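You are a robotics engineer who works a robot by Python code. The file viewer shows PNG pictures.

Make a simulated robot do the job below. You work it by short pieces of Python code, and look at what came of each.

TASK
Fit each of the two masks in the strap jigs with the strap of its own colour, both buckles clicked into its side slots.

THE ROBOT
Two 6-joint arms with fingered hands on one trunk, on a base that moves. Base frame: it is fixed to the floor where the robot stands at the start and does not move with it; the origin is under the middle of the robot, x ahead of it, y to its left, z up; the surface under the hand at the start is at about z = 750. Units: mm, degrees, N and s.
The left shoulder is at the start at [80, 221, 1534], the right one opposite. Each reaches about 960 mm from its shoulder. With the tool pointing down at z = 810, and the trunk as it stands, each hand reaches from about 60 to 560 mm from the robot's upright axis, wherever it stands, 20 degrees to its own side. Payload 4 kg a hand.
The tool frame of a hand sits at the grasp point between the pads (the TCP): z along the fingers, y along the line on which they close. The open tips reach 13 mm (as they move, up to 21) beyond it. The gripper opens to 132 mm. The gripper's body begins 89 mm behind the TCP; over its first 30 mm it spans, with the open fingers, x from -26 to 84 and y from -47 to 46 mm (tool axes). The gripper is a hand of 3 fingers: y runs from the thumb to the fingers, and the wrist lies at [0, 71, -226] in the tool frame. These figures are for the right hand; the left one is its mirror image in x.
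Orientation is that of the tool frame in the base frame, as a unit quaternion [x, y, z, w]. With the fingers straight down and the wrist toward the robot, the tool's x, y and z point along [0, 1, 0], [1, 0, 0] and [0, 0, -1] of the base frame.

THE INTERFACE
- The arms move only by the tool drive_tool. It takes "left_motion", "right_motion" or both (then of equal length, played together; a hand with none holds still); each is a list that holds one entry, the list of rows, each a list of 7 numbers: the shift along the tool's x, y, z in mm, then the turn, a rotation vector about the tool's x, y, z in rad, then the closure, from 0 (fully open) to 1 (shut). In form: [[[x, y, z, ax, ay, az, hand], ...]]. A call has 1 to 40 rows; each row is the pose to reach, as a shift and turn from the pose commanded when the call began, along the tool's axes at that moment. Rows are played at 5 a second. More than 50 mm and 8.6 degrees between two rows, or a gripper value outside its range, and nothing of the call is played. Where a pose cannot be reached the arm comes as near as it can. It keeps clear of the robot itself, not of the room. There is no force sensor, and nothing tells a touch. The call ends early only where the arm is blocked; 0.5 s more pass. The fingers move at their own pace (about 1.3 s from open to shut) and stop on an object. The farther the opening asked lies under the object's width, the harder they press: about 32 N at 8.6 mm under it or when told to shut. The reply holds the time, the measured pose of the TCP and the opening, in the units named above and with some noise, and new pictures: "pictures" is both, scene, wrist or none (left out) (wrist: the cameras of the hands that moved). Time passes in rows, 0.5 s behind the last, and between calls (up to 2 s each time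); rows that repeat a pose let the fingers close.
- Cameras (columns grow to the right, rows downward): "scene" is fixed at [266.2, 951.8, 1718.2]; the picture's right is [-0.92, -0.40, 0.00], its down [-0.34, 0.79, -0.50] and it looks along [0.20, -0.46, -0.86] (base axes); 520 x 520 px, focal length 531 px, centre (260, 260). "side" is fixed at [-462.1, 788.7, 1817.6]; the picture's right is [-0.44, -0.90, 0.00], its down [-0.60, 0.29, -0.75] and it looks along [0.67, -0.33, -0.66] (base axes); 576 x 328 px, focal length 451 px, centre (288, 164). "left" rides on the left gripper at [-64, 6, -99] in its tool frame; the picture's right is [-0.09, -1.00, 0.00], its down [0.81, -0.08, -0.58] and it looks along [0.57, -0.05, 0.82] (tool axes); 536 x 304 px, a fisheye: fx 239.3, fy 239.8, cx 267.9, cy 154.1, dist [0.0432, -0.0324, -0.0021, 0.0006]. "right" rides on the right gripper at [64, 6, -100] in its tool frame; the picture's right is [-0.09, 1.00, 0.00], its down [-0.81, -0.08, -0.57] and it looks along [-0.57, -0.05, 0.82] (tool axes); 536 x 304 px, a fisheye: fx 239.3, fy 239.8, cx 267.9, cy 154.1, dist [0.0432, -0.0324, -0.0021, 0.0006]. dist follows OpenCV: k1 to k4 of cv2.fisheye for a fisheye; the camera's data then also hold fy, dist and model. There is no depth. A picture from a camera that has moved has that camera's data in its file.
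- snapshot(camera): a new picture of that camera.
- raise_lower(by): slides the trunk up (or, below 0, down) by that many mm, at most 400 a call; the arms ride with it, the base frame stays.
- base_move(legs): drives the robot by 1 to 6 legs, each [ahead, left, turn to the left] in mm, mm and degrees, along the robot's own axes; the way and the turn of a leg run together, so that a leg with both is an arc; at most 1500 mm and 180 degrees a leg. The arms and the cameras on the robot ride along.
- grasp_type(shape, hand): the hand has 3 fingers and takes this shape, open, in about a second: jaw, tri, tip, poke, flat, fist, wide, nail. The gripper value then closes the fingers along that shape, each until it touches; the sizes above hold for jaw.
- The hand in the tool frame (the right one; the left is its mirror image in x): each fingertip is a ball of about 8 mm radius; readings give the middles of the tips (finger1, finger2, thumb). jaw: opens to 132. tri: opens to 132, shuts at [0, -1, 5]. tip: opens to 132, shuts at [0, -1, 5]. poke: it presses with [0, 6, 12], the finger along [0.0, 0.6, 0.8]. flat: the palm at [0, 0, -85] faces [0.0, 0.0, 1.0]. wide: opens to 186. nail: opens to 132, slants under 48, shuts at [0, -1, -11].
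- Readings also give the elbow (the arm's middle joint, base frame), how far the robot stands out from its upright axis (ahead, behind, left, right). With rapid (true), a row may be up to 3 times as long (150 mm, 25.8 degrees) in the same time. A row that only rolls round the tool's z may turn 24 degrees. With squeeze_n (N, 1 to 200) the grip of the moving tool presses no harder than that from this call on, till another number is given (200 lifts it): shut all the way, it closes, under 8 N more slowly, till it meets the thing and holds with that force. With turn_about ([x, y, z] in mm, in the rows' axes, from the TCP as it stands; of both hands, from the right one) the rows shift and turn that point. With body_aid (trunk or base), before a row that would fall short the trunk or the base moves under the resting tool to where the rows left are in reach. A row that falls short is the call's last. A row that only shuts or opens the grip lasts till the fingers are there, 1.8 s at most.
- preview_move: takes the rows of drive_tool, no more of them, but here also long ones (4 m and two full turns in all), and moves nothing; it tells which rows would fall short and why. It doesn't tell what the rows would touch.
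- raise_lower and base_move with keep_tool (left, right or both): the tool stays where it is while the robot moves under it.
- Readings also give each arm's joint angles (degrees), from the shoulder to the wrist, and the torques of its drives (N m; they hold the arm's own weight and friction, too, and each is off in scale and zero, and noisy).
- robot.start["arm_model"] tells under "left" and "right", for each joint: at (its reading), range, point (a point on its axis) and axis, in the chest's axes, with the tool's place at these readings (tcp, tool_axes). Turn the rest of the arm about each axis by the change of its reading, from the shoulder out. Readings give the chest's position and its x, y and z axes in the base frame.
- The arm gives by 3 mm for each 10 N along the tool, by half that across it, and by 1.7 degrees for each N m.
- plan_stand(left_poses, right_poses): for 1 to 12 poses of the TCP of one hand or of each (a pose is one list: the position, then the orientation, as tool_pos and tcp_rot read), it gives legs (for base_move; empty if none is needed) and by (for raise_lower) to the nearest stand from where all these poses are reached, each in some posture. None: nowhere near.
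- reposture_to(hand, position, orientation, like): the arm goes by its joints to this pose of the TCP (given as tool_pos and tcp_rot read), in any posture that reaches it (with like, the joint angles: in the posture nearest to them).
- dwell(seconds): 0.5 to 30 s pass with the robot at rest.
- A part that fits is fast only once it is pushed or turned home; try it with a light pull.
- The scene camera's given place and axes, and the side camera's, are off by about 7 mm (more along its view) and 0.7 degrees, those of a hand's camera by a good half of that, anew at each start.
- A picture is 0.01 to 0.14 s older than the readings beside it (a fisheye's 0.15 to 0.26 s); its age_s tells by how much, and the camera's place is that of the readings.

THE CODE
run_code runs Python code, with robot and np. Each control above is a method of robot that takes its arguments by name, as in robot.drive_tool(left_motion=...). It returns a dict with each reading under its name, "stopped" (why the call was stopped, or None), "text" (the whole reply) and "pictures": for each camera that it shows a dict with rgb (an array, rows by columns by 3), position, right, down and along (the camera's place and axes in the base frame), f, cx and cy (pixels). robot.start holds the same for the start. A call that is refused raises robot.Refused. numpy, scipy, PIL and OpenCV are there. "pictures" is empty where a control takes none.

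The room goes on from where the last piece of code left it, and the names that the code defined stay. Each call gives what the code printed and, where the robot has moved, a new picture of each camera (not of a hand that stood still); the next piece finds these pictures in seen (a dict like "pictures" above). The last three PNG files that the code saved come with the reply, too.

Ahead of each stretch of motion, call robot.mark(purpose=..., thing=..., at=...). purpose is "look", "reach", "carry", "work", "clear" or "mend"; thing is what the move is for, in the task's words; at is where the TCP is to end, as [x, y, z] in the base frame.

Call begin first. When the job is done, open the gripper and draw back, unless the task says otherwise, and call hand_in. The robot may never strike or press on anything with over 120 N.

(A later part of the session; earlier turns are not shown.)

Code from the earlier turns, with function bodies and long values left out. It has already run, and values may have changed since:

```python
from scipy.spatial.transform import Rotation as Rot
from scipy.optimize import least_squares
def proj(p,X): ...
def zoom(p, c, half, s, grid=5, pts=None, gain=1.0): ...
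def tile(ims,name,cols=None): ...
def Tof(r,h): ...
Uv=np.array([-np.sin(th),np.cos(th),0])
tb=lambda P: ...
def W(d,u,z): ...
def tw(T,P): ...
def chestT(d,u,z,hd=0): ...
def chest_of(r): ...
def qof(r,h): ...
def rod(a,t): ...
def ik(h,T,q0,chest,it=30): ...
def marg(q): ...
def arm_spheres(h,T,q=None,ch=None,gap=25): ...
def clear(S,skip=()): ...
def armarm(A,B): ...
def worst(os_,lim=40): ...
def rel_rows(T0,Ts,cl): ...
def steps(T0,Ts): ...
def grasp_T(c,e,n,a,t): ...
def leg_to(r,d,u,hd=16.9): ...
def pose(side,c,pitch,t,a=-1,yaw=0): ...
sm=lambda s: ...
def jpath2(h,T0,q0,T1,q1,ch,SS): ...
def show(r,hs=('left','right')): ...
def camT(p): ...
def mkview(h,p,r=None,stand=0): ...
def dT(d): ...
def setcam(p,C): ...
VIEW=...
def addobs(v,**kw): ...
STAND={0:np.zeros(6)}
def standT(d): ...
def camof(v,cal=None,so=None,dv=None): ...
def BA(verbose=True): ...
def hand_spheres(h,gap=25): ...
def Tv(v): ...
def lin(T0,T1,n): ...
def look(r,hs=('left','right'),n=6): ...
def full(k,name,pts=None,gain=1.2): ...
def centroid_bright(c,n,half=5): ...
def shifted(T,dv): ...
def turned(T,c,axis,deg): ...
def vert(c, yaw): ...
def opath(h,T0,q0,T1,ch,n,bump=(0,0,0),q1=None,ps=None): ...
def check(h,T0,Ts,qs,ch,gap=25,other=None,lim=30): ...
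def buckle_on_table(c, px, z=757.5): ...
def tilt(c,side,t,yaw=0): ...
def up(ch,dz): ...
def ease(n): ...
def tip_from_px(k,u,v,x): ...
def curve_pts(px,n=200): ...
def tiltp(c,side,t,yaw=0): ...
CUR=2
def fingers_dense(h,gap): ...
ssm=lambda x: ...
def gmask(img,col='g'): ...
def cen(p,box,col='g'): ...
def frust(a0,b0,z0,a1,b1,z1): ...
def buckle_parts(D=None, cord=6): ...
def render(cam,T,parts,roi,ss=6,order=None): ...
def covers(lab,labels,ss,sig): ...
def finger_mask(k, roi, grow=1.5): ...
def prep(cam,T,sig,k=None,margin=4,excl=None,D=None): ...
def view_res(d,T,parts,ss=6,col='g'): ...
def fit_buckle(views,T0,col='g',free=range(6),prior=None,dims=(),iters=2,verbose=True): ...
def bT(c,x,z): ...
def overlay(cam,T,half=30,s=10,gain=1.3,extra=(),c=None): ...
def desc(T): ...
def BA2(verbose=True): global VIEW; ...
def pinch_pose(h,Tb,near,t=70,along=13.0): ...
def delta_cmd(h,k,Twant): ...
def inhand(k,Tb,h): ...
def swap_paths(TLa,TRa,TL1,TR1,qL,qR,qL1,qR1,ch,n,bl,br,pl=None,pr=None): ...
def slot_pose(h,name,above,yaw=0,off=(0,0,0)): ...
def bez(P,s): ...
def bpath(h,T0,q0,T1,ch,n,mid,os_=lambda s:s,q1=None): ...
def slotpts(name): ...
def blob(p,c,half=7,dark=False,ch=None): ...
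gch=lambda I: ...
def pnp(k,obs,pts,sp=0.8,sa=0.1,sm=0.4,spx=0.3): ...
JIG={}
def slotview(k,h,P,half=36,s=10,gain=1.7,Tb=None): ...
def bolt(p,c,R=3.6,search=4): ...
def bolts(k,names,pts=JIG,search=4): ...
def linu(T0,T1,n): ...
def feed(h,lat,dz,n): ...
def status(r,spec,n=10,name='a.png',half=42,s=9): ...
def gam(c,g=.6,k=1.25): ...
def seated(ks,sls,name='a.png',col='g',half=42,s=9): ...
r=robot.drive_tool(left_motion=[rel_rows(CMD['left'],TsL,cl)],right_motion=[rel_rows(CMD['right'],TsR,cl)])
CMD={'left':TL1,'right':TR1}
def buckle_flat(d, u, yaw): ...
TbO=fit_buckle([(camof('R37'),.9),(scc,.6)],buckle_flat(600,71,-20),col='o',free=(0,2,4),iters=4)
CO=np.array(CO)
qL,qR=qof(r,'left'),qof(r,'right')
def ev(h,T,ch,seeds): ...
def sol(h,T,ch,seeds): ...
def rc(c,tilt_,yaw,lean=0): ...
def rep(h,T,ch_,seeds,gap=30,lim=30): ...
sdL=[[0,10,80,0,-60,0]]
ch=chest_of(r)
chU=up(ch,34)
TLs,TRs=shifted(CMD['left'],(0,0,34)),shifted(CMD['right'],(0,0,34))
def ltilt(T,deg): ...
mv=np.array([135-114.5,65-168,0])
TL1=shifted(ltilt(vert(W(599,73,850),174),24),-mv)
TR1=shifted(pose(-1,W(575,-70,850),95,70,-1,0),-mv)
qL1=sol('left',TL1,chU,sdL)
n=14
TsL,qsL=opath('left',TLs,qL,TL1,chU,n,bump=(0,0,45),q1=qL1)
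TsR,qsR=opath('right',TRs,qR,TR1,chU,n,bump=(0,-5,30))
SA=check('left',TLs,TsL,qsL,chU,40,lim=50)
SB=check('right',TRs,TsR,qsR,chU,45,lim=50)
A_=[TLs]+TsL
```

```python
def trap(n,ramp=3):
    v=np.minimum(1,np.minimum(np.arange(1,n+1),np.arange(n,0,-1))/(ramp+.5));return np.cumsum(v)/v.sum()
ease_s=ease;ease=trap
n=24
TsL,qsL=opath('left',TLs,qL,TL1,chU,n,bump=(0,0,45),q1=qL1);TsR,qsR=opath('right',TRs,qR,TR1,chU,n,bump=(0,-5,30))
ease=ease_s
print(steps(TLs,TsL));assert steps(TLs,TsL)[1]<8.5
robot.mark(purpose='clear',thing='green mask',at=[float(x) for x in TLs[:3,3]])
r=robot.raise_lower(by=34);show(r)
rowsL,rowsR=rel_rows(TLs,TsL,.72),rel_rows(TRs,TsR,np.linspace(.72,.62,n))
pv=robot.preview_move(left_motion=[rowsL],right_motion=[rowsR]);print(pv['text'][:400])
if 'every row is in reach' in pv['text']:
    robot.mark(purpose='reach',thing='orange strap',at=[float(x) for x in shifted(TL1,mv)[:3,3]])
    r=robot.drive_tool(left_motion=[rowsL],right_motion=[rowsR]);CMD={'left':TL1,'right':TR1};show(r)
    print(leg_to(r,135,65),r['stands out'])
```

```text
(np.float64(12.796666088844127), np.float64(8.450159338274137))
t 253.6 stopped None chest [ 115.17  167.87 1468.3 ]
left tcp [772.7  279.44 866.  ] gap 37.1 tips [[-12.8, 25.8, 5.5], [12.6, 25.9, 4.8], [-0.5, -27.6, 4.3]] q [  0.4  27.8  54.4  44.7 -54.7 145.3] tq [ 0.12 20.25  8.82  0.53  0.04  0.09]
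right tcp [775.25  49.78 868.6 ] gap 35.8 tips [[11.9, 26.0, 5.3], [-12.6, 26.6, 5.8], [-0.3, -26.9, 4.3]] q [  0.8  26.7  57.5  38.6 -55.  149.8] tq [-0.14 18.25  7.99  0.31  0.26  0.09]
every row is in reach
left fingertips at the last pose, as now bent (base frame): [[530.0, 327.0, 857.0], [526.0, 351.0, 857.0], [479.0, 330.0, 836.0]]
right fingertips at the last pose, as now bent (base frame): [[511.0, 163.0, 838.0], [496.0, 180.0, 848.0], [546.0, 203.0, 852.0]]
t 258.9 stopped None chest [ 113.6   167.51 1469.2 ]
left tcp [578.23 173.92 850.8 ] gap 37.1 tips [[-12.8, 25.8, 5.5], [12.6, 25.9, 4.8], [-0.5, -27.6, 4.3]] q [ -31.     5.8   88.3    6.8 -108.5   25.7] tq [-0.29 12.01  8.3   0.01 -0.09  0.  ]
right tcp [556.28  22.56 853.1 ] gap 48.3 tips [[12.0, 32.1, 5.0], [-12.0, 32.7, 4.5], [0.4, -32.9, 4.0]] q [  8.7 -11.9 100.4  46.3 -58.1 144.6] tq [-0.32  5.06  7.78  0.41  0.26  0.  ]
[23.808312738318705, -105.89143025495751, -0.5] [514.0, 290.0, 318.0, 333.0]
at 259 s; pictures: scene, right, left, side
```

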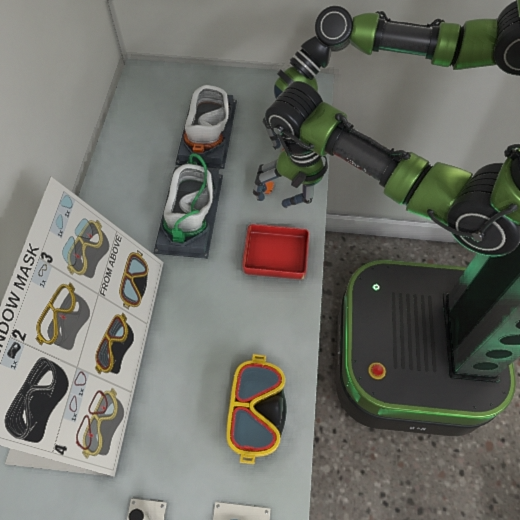

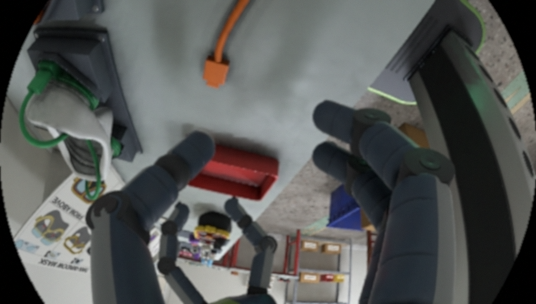

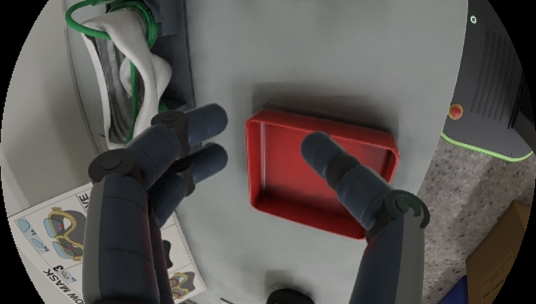

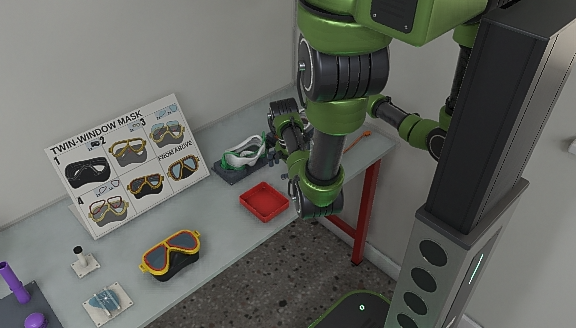

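```python
ks=look(r,('right',),8);kR0=ks[0]
c0=chest_of(r);x0,y0,h0=r['robot x, y, heading']
r=robot.base_move(legs=[[23.8,-105.9,-0.5]]);print(r['stopped'],r['robot x, y, heading'],r['stands out'])
CUR+=1;STAND[CUR]=STAND[CUR-1].copy()
r=robot.grasp_type(shape='nail',hand='left');show(r)
CMD={h:Tof(r,h) for h in('left','right')}
ks=look(r,('left','right'),8);kl,kr=ks
pts=np.array([tw(TbO,[0,0,11.7])[0]]+list(JIG.values())+[W(*p) for p in CO])
full(kl,'l.png',pts);full(kr,'r.png',pts)
```

```text
views ['R47']
None [110.4, 96.2, 17.0] [514.0, 290.0, 320.0, 333.0]
t 261.9 stopped None chest [ 137.39   60.05 1470.1 ]
left tcp [601.06  63.3  850.5 ] gap 131.1 tips [[-11.3, 72.4, 6.5], [11.9, 71.9, 6.1], [-0.7, -73.4, 5.5]] q [ -31.1    5.8   88.4    6.8 -108.5   25.7] tq [-0.8  12.64  8.1   0.15 -0.1  -0.09]
right tcp [580.77 -86.05 851.1 ] gap 48.3 tips [[12.0, 32.1, 5.0], [-12.0, 32.7, 4.5], [-0.2, -34.4, 4.3]] q [  8.8 -12.  100.3  46.9 -57.8 143.9] tq [-0.28  4.84  7.9   0.51  0.34  0.08]
views ['L48', 'R48']
at 262 s; pictures: scene, right, left, side, l.png, r.png
```

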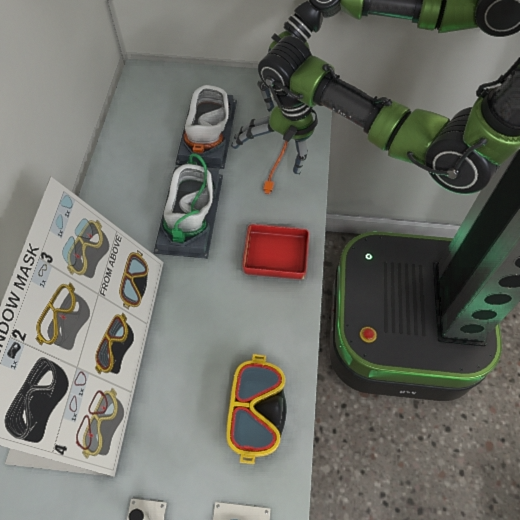

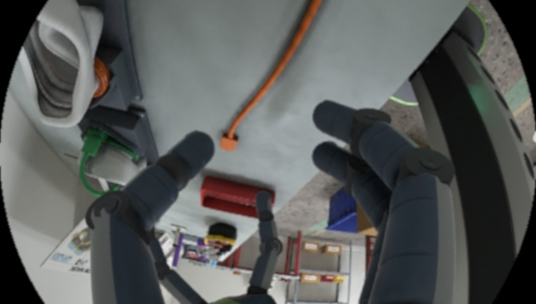

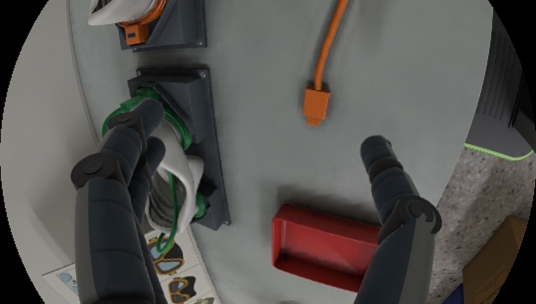

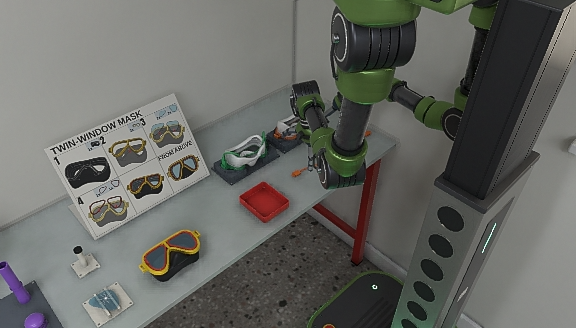

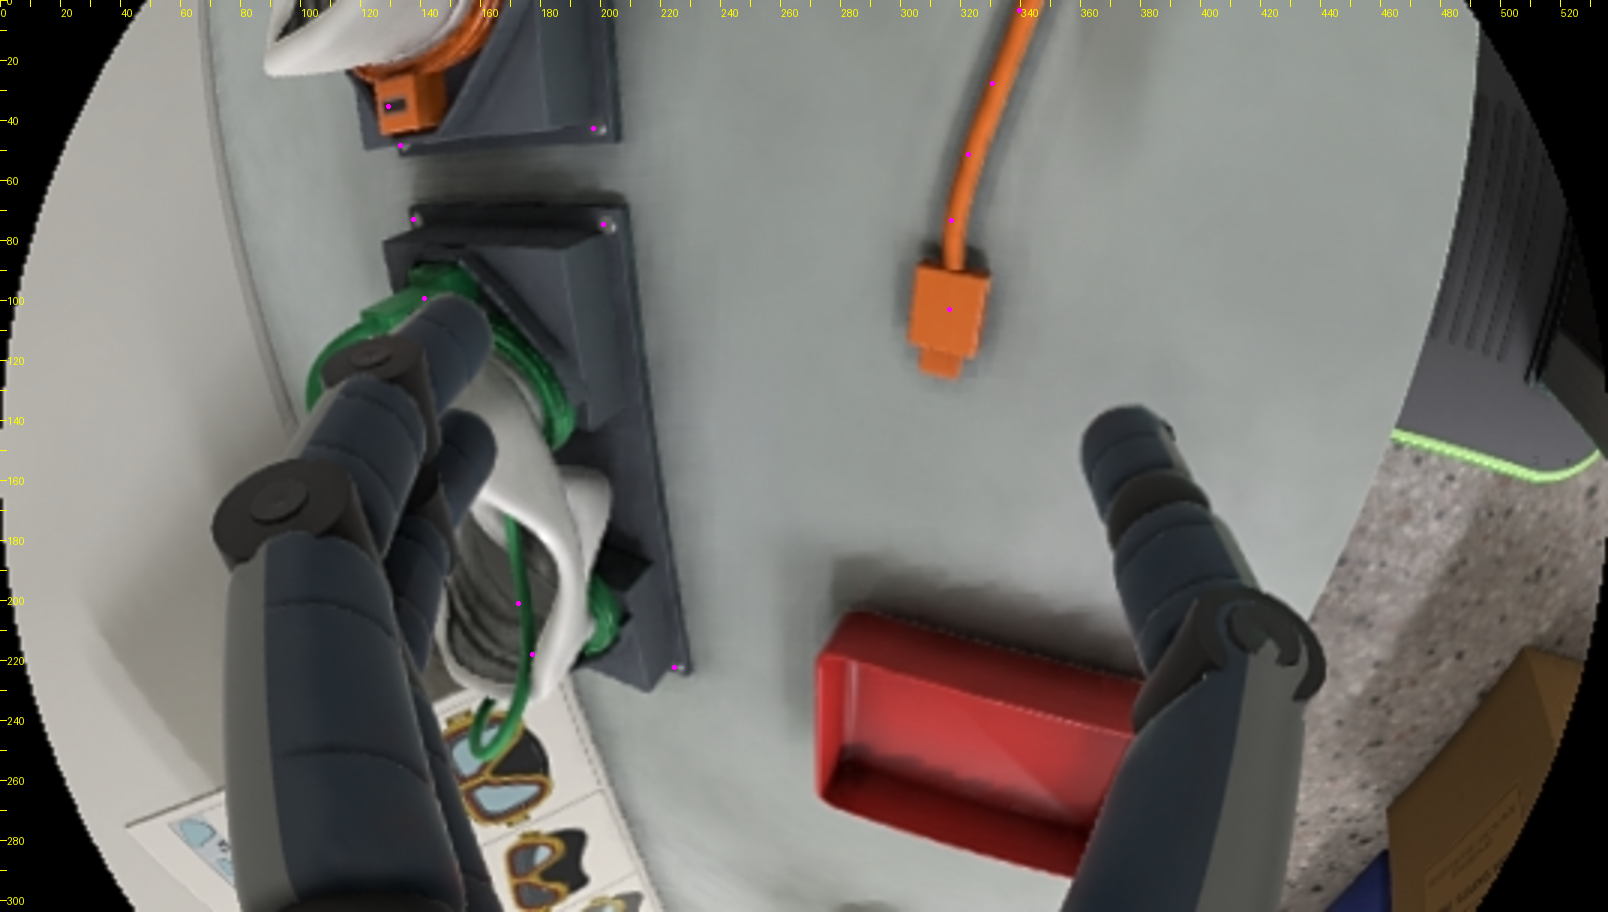

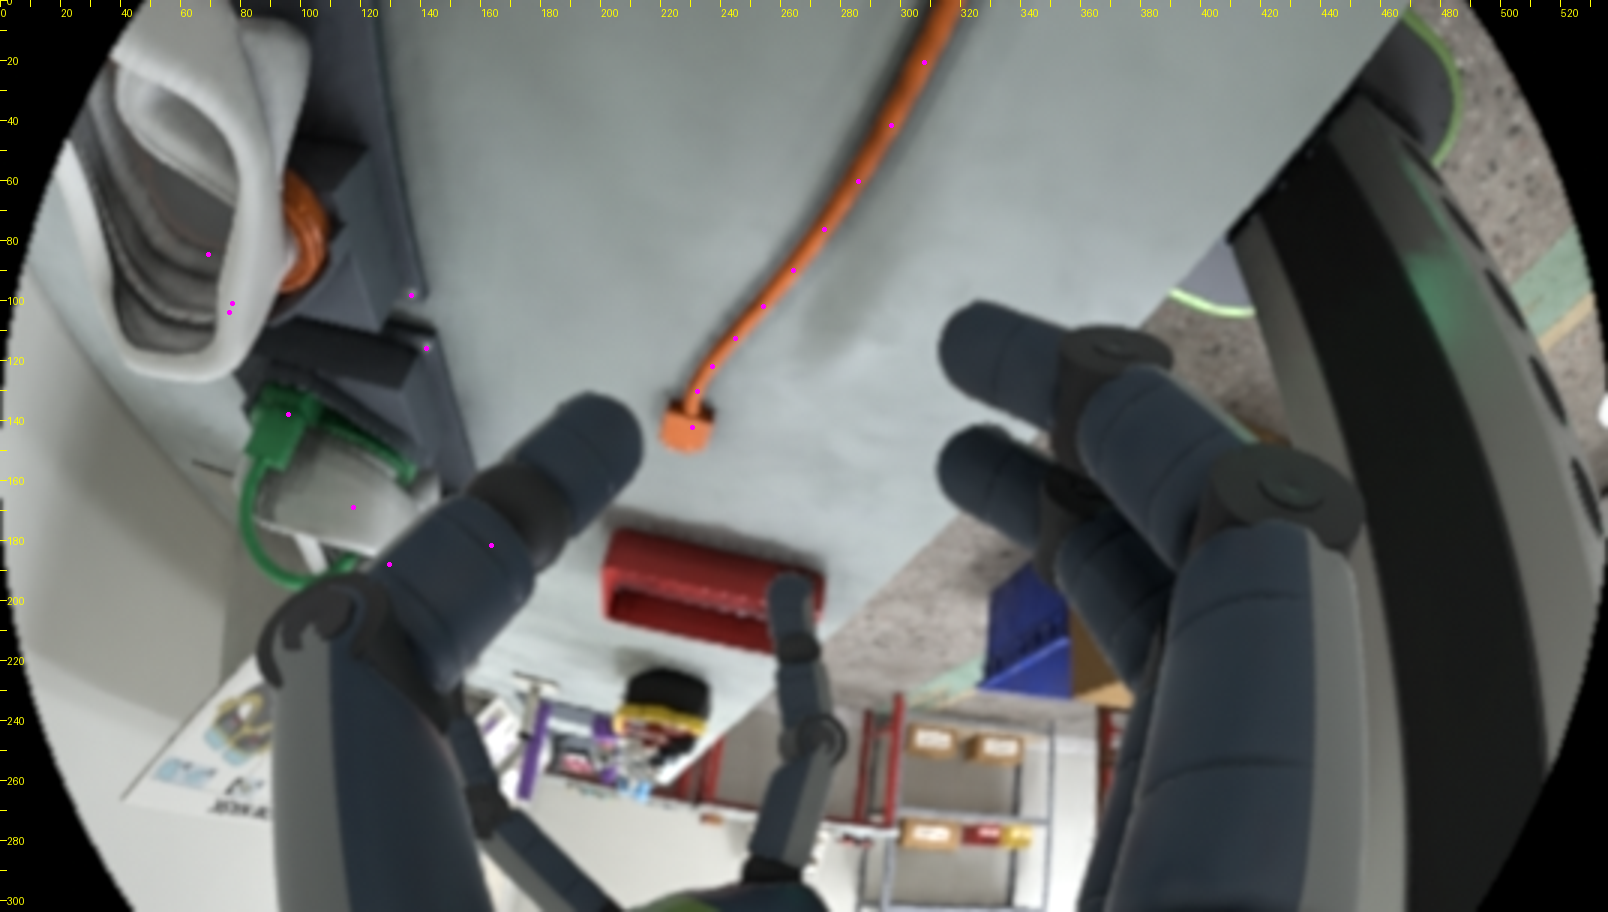

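```python
oL=bolts(kl,['sc_oLf','sc_gRf','sc_gRb','sc_gLf'],search=3.5);oR=bolts(kr,['sc_oLf','sc_gRf'],search=3);oL['oLs']=(131.3,35.0);print(oL,oR)
def standfit(obs):
    ks_=list(obs)
    def f(x):
        so=STAND[CUR]+np.r_[x[0],x[1],0,0,0,x[2]];rr=[x[:2]/5,x[2:3]/np.radians(.4)]
        for i,k in enumerate(ks_):
            dv=x[3+6*i:9+6*i];rr+=[((proj(camof(k,so=so,dv=dv),[JIG[n] for n in obs[k]])-np.array(list(obs[k].values())))/.6).ravel(),dv[:3]/.8,np.degrees(dv[3:])/.1]
        return np.concatenate(rr)
    s=least_squares(f,np.zeros(3+6*len(ks_)),x_scale='jac',loss='soft_l1');STAND[CUR]=STAND[CUR]+np.r_[s.x[0],s.x[1],0,0,0,s.x[2]]
    for i,k in enumerate(ks_):VIEW[k]['d']=s.x[3+6*i:9+6*i]
    print('stand',STAND[CUR][:3],np.degrees(STAND[CUR][5]),'cost',s.cost,s.fun.round(1))
standfit({kl:oL,kr:oR})
TbO=fit_buckle([(camof(kl),.55),(camof(kr),.9),(camof('R47'),.9)],TbO,col='o',free=(0,1,2,4),iters=3);cO=tw(TbO,[0,0,11.7])[0];yO=np.degrees(np.arctan2(tb(TbO[:3,2])[0],-tb(TbO[:3,2])[1]));print(tb(cO),yO)
tile([overlay(camof(kl),TbO,30,10),overlay(camof(kr),TbO,30,10),overlay(camof('R47'),TbO,30,10)],'a.png')
def cmdof(Tw):return np.linalg.inv(standT(STAND[CUR]))@Tw
ch=chest_of(r);qL,qR=qof(r,'left'),qof(r,'right')
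TL1=cmdof(vert(cO+[0,0,24],180+yO));TR1=cmdof(pose(-1,W(574,-62,785),95,70,-1,0))
TsL,qsL=opath('left',CMD['left'],qL,TL1,ch,7);TsR,qsR=opath('right',CMD['right'],qR,TR1,ch,7)
SA=check('left',CMD['left'],TsL,qsL,ch,40);SB=check('right',CMD['right'],TsR,qsR,ch,50);print([round(armarm(a,b)) for a,b in zip(SA,SB)])
```

```text
{'sc_oLf': (199.71, 42.99), 'sc_gRf': (202.78, 75.12), 'sc_gRb': (134.79, 75.52), 'sc_gLf': (222.92, 225.86), 'oLs': (131.3, 35.0)} {'sc_oLf': (137.49, 97.59), 'sc_gRf': (142.13, 115.18)}
stand [ 0.74  1.97 -0.06] 0.17255024381306122 cost 17.851057397577637 [ 0.1  0.1  0.8 -0.7  0.2 -0.5  0.3  6.1 -3.9  3.6 -4.7 -1.2  0.3 -0.5  0.7  0.6  0.  -0.9 -0.4  0.2  0.3  0.3  0.3 -1.2  0.4 -0.  -0.1 -0.2 -0.3]
rms 1.27 sd [0.05 0.15 0.1  0.06] {}
[600.3   72.25 754.65] -3.2069049881707956
left steps [14.6  4.9] joint margin 3.6 j7max 25.0 {'table': (16.1, 0)} 
right steps [13.5  0.1] joint margin 28.3 j7max 144.0 {'table': (14.7, 0)} 
[81, 76, 71, 67, 63, 62, 61]
at 262 s; pictures: a.png
```

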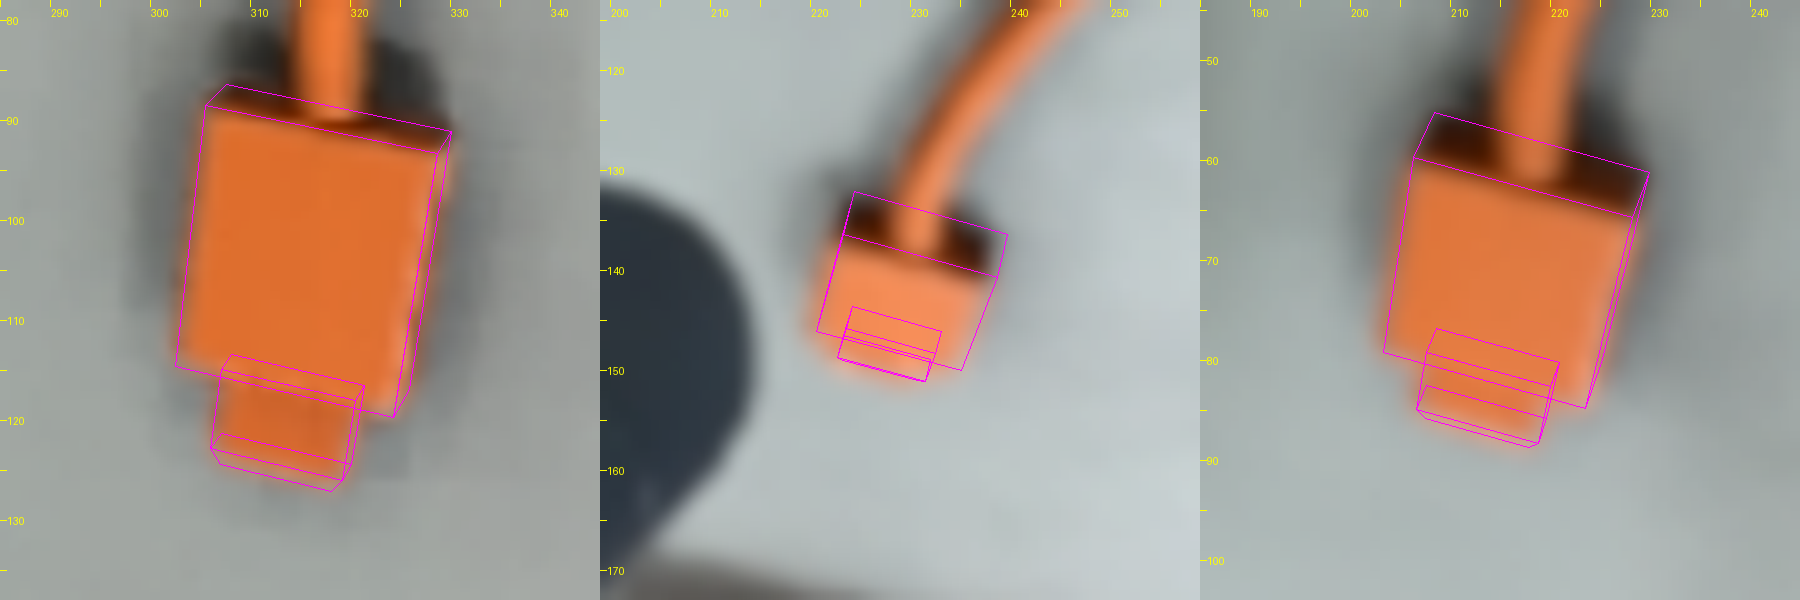

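```python
TL1=cmdof(vert(cO+[0,0,18],180+yO))
TsL,qsL=opath('left',CMD['left'],qL,TL1,ch,7);TsR,qsR=opath('right',CMD['right'],qR,TR1,ch,7)
robot.mark(purpose='reach',thing='near buckle of the orange strap',at=[float(x) for x in TL1[:3,3]])
r=robot.drive_tool(left_motion=[rel_rows(CMD['left'],TsL,[.15,.3,.45,.6,.72,.78,.78])],right_motion=[rel_rows(CMD['right'],TsR,.62)]);CMD={'left':TL1,'right':TR1}
show(r)
ks=look(r,('left','right'),8);kl,kr=ks
TbO=fit_buckle([(camof(kl),.55,kl,3)],TbO,col='o',free=(0,2,4),iters=3);cO=tw(TbO,[0,0,11.7])[0];yO=np.degrees(np.arctan2(tb(TbO[:3,2])[0],-tb(TbO[:3,2])[1]));print(tb(cO),yO)
inhand(kl,TbO,'left');print(tb(tw(Tv(kl),VIEW[kl]['tips'])))
tile([overlay(camof(kl),TbO,60,7),zoom(camof(kr),(268,110),(100,105),4)],'a.png')
```

```text
t 264.5 stopped None chest [ 137.93   60.1  1470.1 ]
left tcp [601.14  69.76 773.1 ] gap 28.1 tips [[-12.1, 21.5, -10.2], [12.2, 21.8, -10.2], [0.1, -23.5, -12.4]] q [ -25.5   24.9   46.4   14.9 -108.5   21.8] tq [-0.54 17.49  6.3   0.23 -0.54 -0.06]
right tcp [574.88 -70.67 787.2 ] gap 48.4 tips [[12.0, 32.1, 5.0], [-12.0, 32.7, 4.5], [-0.2, -34.4, 4.3]] q [  5.9 -11.   88.3  52.2 -48.5 135.8] tq [-1.05  5.44  7.3   0.39  0.25  0.06]
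views ['L49', 'R49']
rms 1.13 sd [0.02 0.04 0.03] {}
[601.12  74.14 754.65] -3.3683297134520642
tips in buckle frame (x across, y thickness, z along): [[23.7, 28.2, 26.9], [24.0, 28.1, 2.6], [-21.3, 30.4, 14.7]] at contact [[18.4, 12.5, 2.9], [-14.7, 13.7, 14.9]]
[[623.89  57.54 782.84]
 [625.64  81.78 782.74]
 [579.7   72.41 785.01]]
at 265 s; pictures: scene, right, left, side, a.png
```

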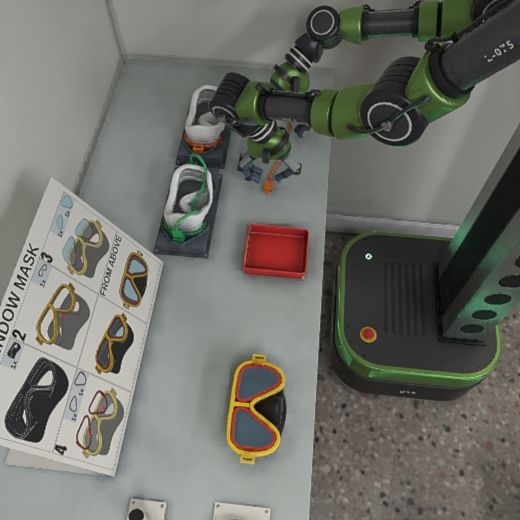

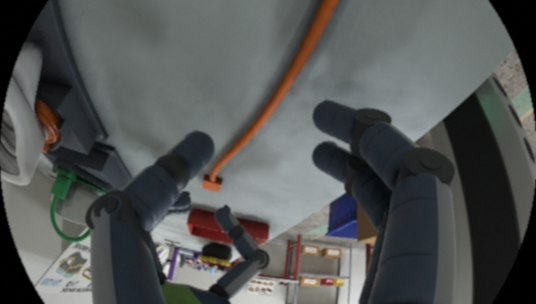

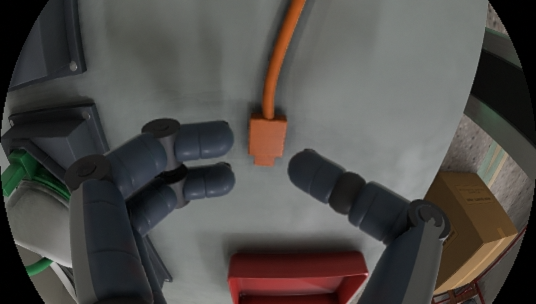

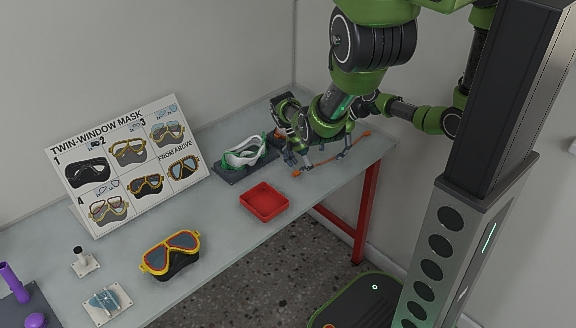

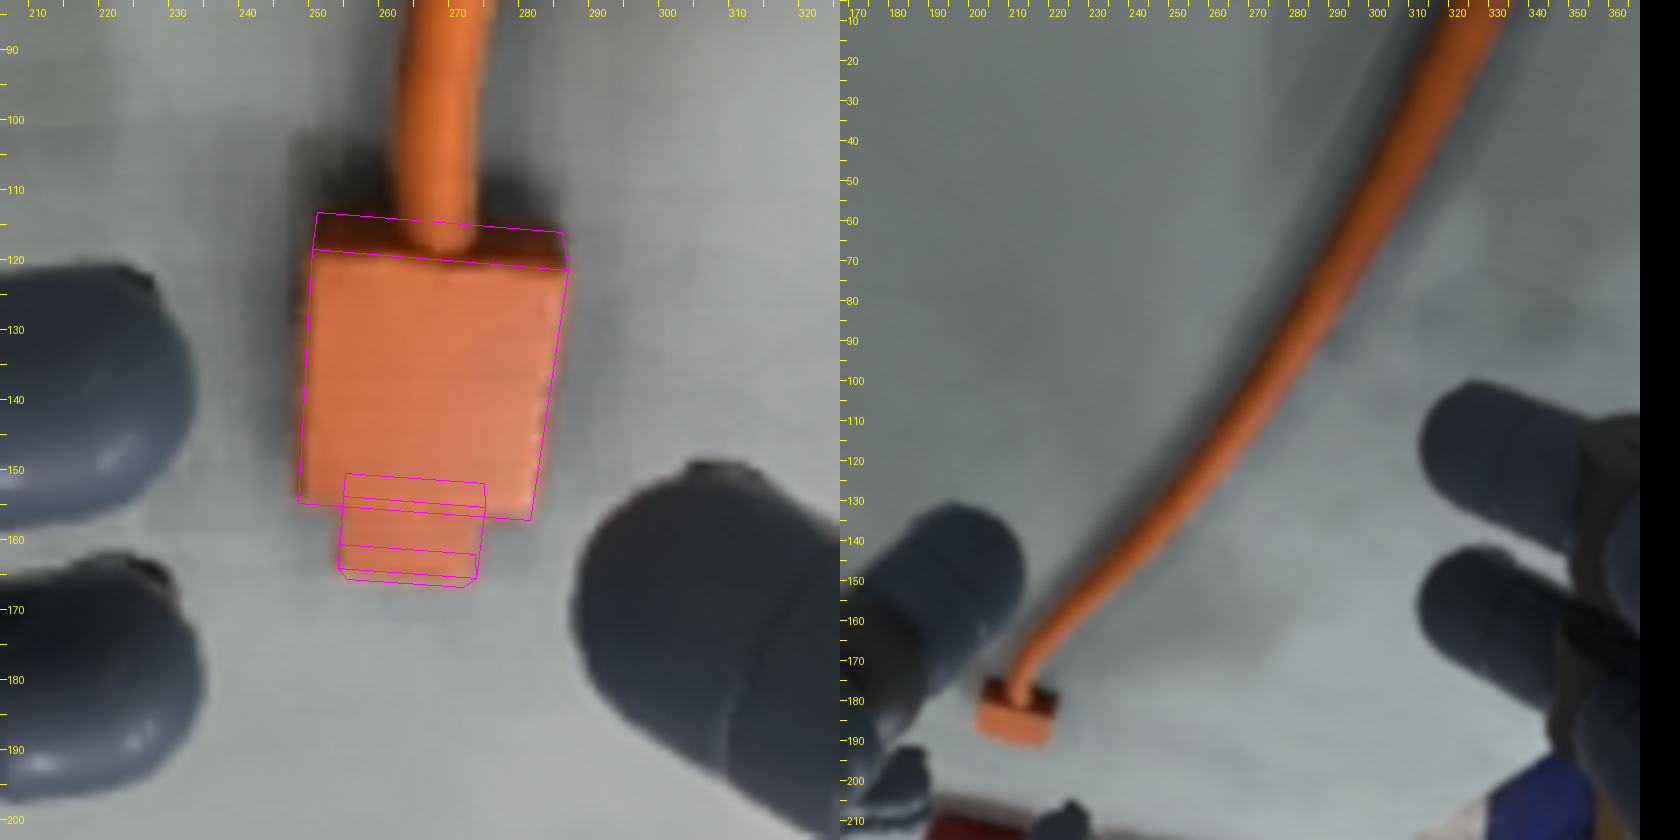

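```python
Tb3=fit_buckle([(camof(kl),.55,kl,3)],TbO,col='o',free=(0,1,2,4),iters=3);print(tb(tw(Tb3,[0,0,11.7])[0]));inhand(kl,Tb3,'left')
Tb4=fit_buckle([(camof(kl),.55,kl,3),(camof(kr),.9)],Tb3,col='o',free=(0,1,2,4),iters=2);print(tb(tw(Tb4,[0,0,11.7])[0]));inhand(kl,Tb4,'left')
tile([overlay(camof(kl),Tb3,40,10),overlay(camof(kr),Tb4,20,20)],'a.png')
for k in (kl,):
    print(bolts(k,['sc_oLf','sc_gRf'],search=5),proj(camof(k),[JIG['sc_oLf'],JIG['sc_gRf']]))
```

```text
rms 1.11 sd [0.02 0.16 0.1  0.03] {}
[601.13  73.72 755.32]
tips in buckle frame (x across, y thickness, z along): [[23.7, 27.5, 26.5], [24.0, 27.4, 2.2], [-21.3, 29.7, 14.3]] at contact [[18.4, 11.8, 2.5], [-14.7, 13.0, 14.4]]
rms 1.33 sd [0.03 0.15 0.11 0.04] {}
[601.18  73.57 755.55]
tips in buckle frame (x across, y thickness, z along): [[23.6, 27.3, 26.4], [24.0, 27.2, 2.1], [-21.4, 29.5, 14.1]] at contact [[18.4, 11.6, 2.4], [-14.8, 12.8, 14.3]]
{'sc_oLf': (73.23, 66.64), 'sc_gRf': (86.32, 115.82)} [[ 74.83  64.64]
 [ 87.32 113.62]]
at 265 s; pictures: a.png
```

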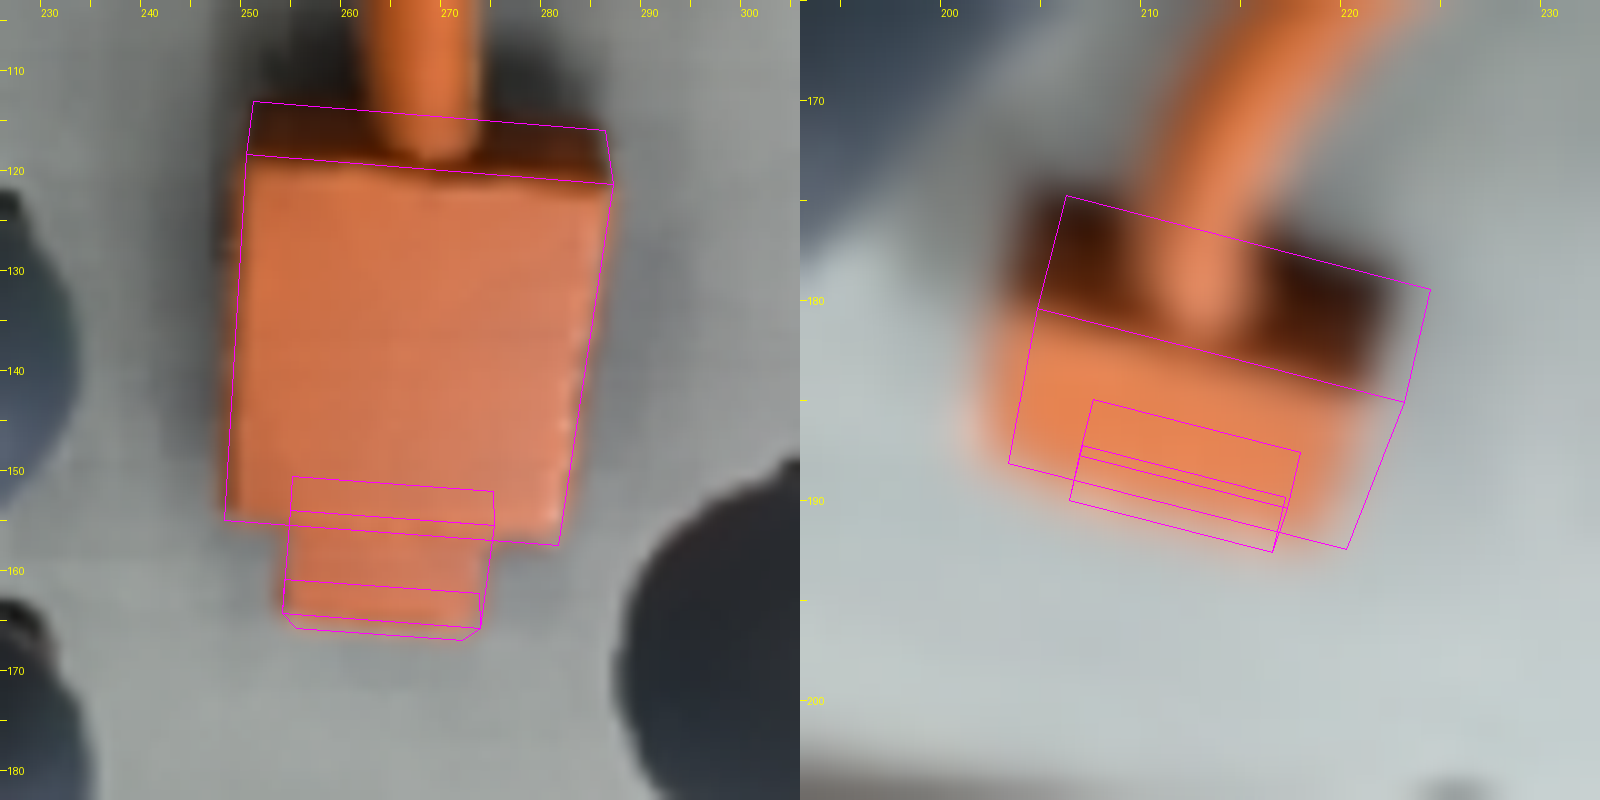

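```python
T0=CMD['left'];Ts=[shifted(T0,v) for v in((-.6,1.6,-6),(-1.2,2.6,-14),(-1.2,2.6,-21),(-1.2,2.6,-25.5),(-1.2,2.6,-28),(-1.2,2.6,-28))]
rows=rel_rows(T0,Ts,[.78]*5+[1])
# the lift, catch and set-down, checked beforehand
Tp=Ts[-1];cb=tw(Tp,[0,0,-9])[0]
def liftT(h,tl,du=0):return shifted(turned(Tp,cb,Tp[:3,0],-tl*np.sign(Tp[:3,0]@Uv)),(0,du,h))
HT=[(8,0),(17,1),(30,5),(47,11),(68,18),(92,26),(115,32),(133,36),(143,38),(143,38),(143,38),(143,38),(135,36),(115,32),(90,25),(64,17),(40,9),(22,3),(10,0),(3,0)]
TsL=[liftT(*a) for a in HT]
RU=[(574,-62,783),(574,-60,779),(575,-56,776),(577,-48,774),(580,-36,773),(583,-22,773),(586,-9,773),(588,-2,773),(588,0,773),(588,0,773),(588,0,773),(588,0,774),(588,-1,777),(587,-6,780),(586,-14,782),(585,-23,783),(584,-32,783),(583,-39,783),(582,-43,783),(582,-45,783)]
TsR=[cmdof(pose(-1,W(*p),95,70,-1,0)) for p in RU];clR=[.62]*8+[1]*12
ch=chest_of(r)
def track_(h,Ts,q):
    qs=[]
    for T in Ts:
        q,e=ik(h,T,q,ch);qs.append(q)
    return np.array(qs)
qsL=track_('left',TsL,qof(r,'left'));qsR=track_('right',TsR,qof(r,'right'))
SA=check('left',Tp,TsL,qsL,ch,20);SB=check('right',CMD['right'],TsR,qsR,ch,50);print([round(armarm(a,b)) for a,b in zip(SA,SB)]);print(qsL[:,4].round())
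print([round(np.linalg.norm(tw(a,[-12,0,-9])[0]-tw(b,[0,0,-4])[0])) for a,b in zip(TsL,TsR)])
pv=robot.preview_move(left_motion=[rel_rows(T0,Ts+TsL,[.78]*5+[1]*21)],right_motion=[rel_rows(CMD['right'],[CMD['right']]*6+TsR,[.62]*6+clR)]);print(pv['text'][:500])
if 'every row is in reach' in pv['text']:
    robot.mark(purpose='reach',thing='near buckle of the orange strap',at=[float(x) for x in Tp[:3,3]])
    r=robot.drive_tool(left_motion=[rows],squeeze_n=5);CMD['left']=Tp;show(r)
    (kl,)=look(r,('left',),6);zoom(camof(kl),(268,160),(90,70),8,gain=1.4).save('a.png')
```

```text
left steps [26.5  8. ] joint margin 7.2 j7max 30.0 {'table': (-8.0, 0)} 
right steps [14.3  0. ] joint margin 26.7 j7max 145.0 {'table': (2.7, 0)} 
[54, 58, 58, 55, 55, 54, 54, 57, 59, 59, 59, 58, 55, 49, 45, 40, 37, 42, 42, 41]
[-103. -105. -107. -108. -107. -104. -102. -101. -101. -101. -101. -101. -102. -102. -105. -107. -108. -106. -104. -101.]
[138, 134, 130, 123, 117, 116, 122, 131, 139, 139, 139, 138, 129, 114, 103, 100, 105, 112, 118, 122]
every row is in reach
left fingertips at the last pose, as now bent (base frame): [[576.0, 238.0, 758.0], [571.0, 262.0, 758.0], [530.0, 239.0, 760.0]]
right fingertips at the last pose, as now bent (base frame): [[553.0, 92.0, 771.0], [539.0, 109.0, 781.0], [598.0, 139.0, 787.0]]
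t 266.7 stopped None chest [ 137.05   62.04 1469.2 ]
left tcp [599.58  73.58 748.3 ] gap 15.0 tips [[-12.0, 15.1, -10.3], [11.9, 15.3, -9.9], [-0.1, -18.1, -13.0]] q [ -25.1   28.2   36.    14.2 -102.    19.5] tq [-0.47 16.48  4.22 -0.2   0.7  -0.02]
right tcp [574.5  -70.56 787.4 ] gap 48.4 tips [[12.0, 32.1, 5.0], [-12.0, 32.7, 4.5], [-0.2, -34.4, 4.3]] q [  5.9 -10.9  88.2  52.2 -48.5 135.8] tq [-0.27  5.18  7.41  0.43  0.23  0.02]
views ['L50']
at 267 s; pictures: scene, left, side, a.png
```

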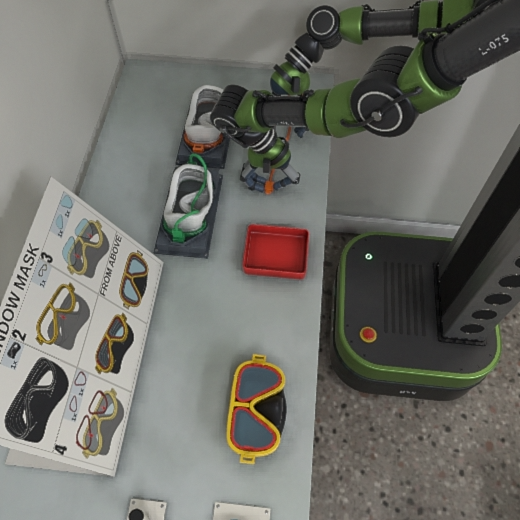

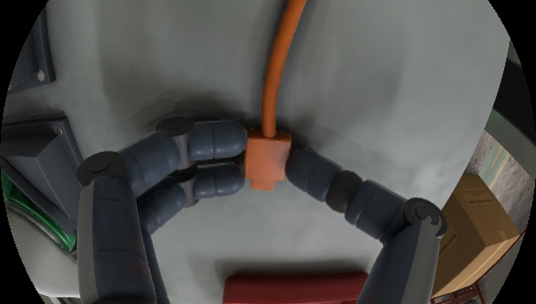

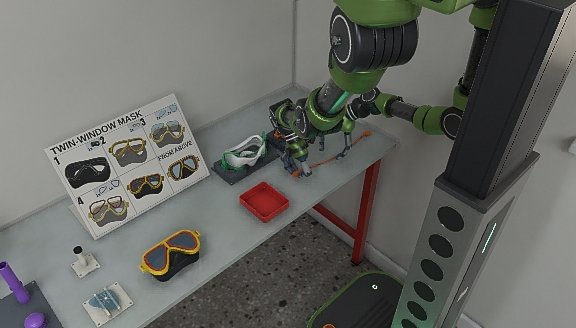

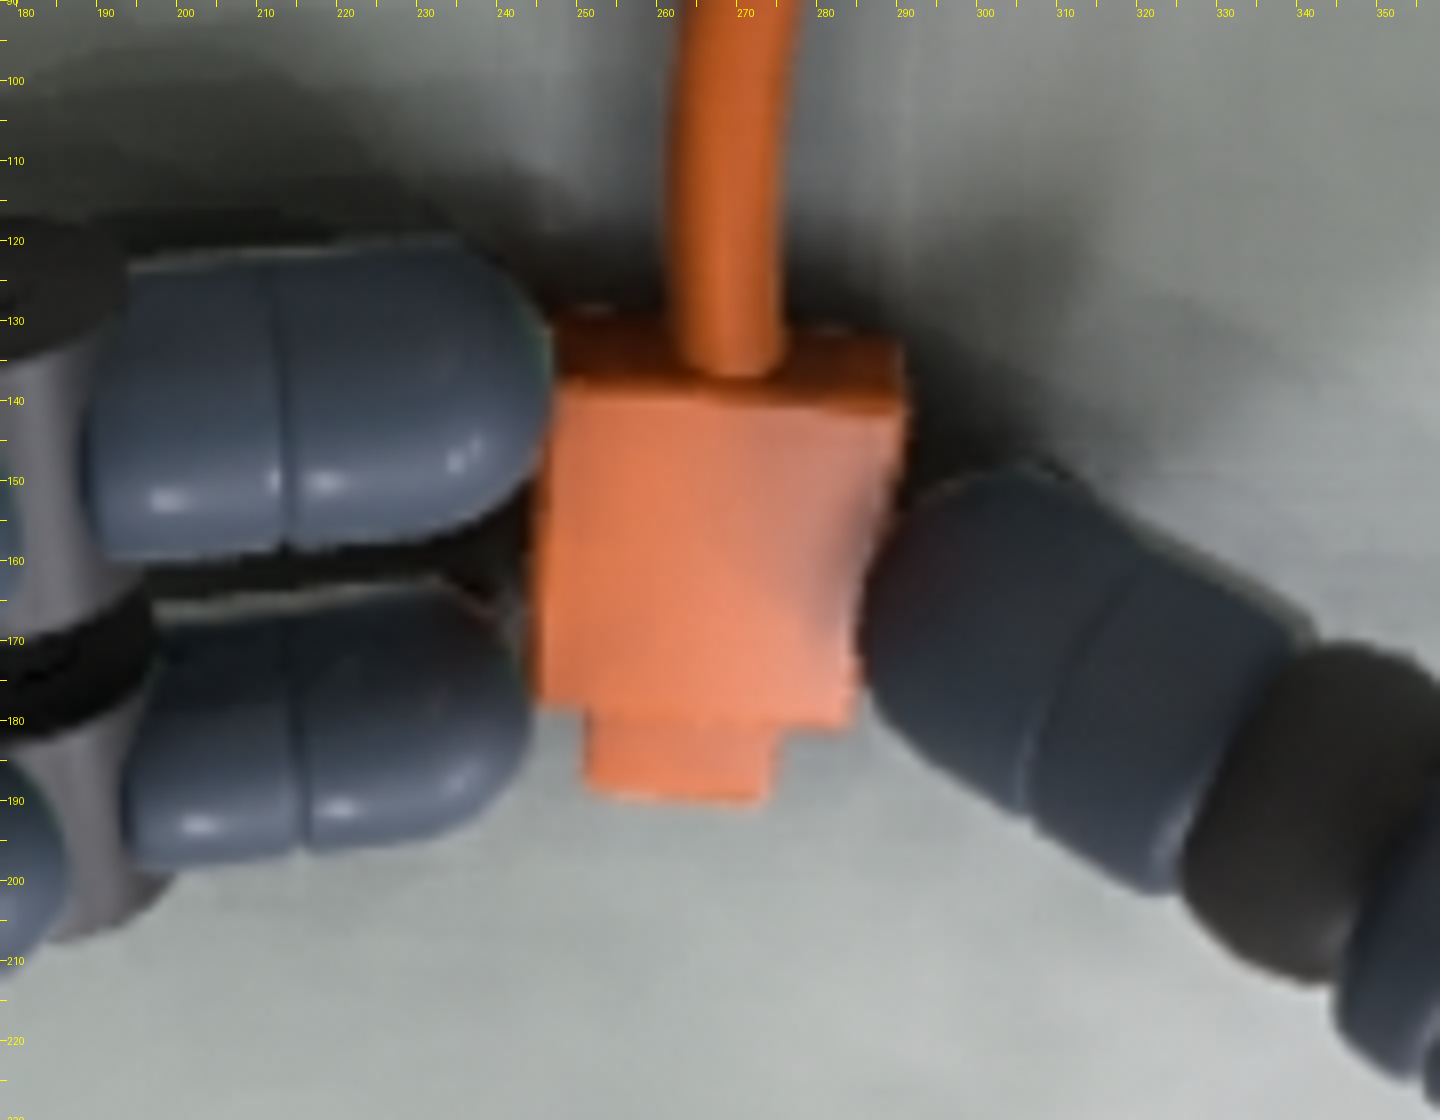

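```python
robot.mark(purpose='carry',thing='orange strap, cord handed to the right hand',at=[float(x) for x in TsL[8][:3,3]])
r=robot.drive_tool(left_motion=[rel_rows(CMD['left'],TsL,1)],right_motion=[rel_rows(CMD['right'],TsR,clR)],pictures='both');CMD={'left':TsL[-1],'right':TsR[-1]}
show(r)
ks=look(r,('left','right'),4);kl,kr=ks;full(kl,'l.png');full(kr,'r.png')
```

```text
t 271.3 stopped None chest [ 137.65   62.27 1469.3 ]
left tcp [599.79  71.84 752.1 ] gap 0.1 tips [[-12.1, 3.2, -10.9], [12.3, 2.4, -13.3], [0.2, -6.0, -13.3]] q [ -25.5   27.6   37.9   13.9 -103.    20.3] tq [-2.21 14.04  3.75  0.42 -0.2  -0.14]
right tcp [580.64 -51.73 785.4 ] gap 0.4 tips [[12.2, 3.4, 4.1], [-12.0, 4.7, 5.2], [-0.1, -2.6, 1.9]] q [  2.3 -10.1  87.1  51.2 -45.6 138.5] tq [-0.2   6.28  7.15  0.29  0.2   0.04]
views ['L51', 'R51']
at 272 s; pictures: scene, right, left, side, l.png, r.png
```

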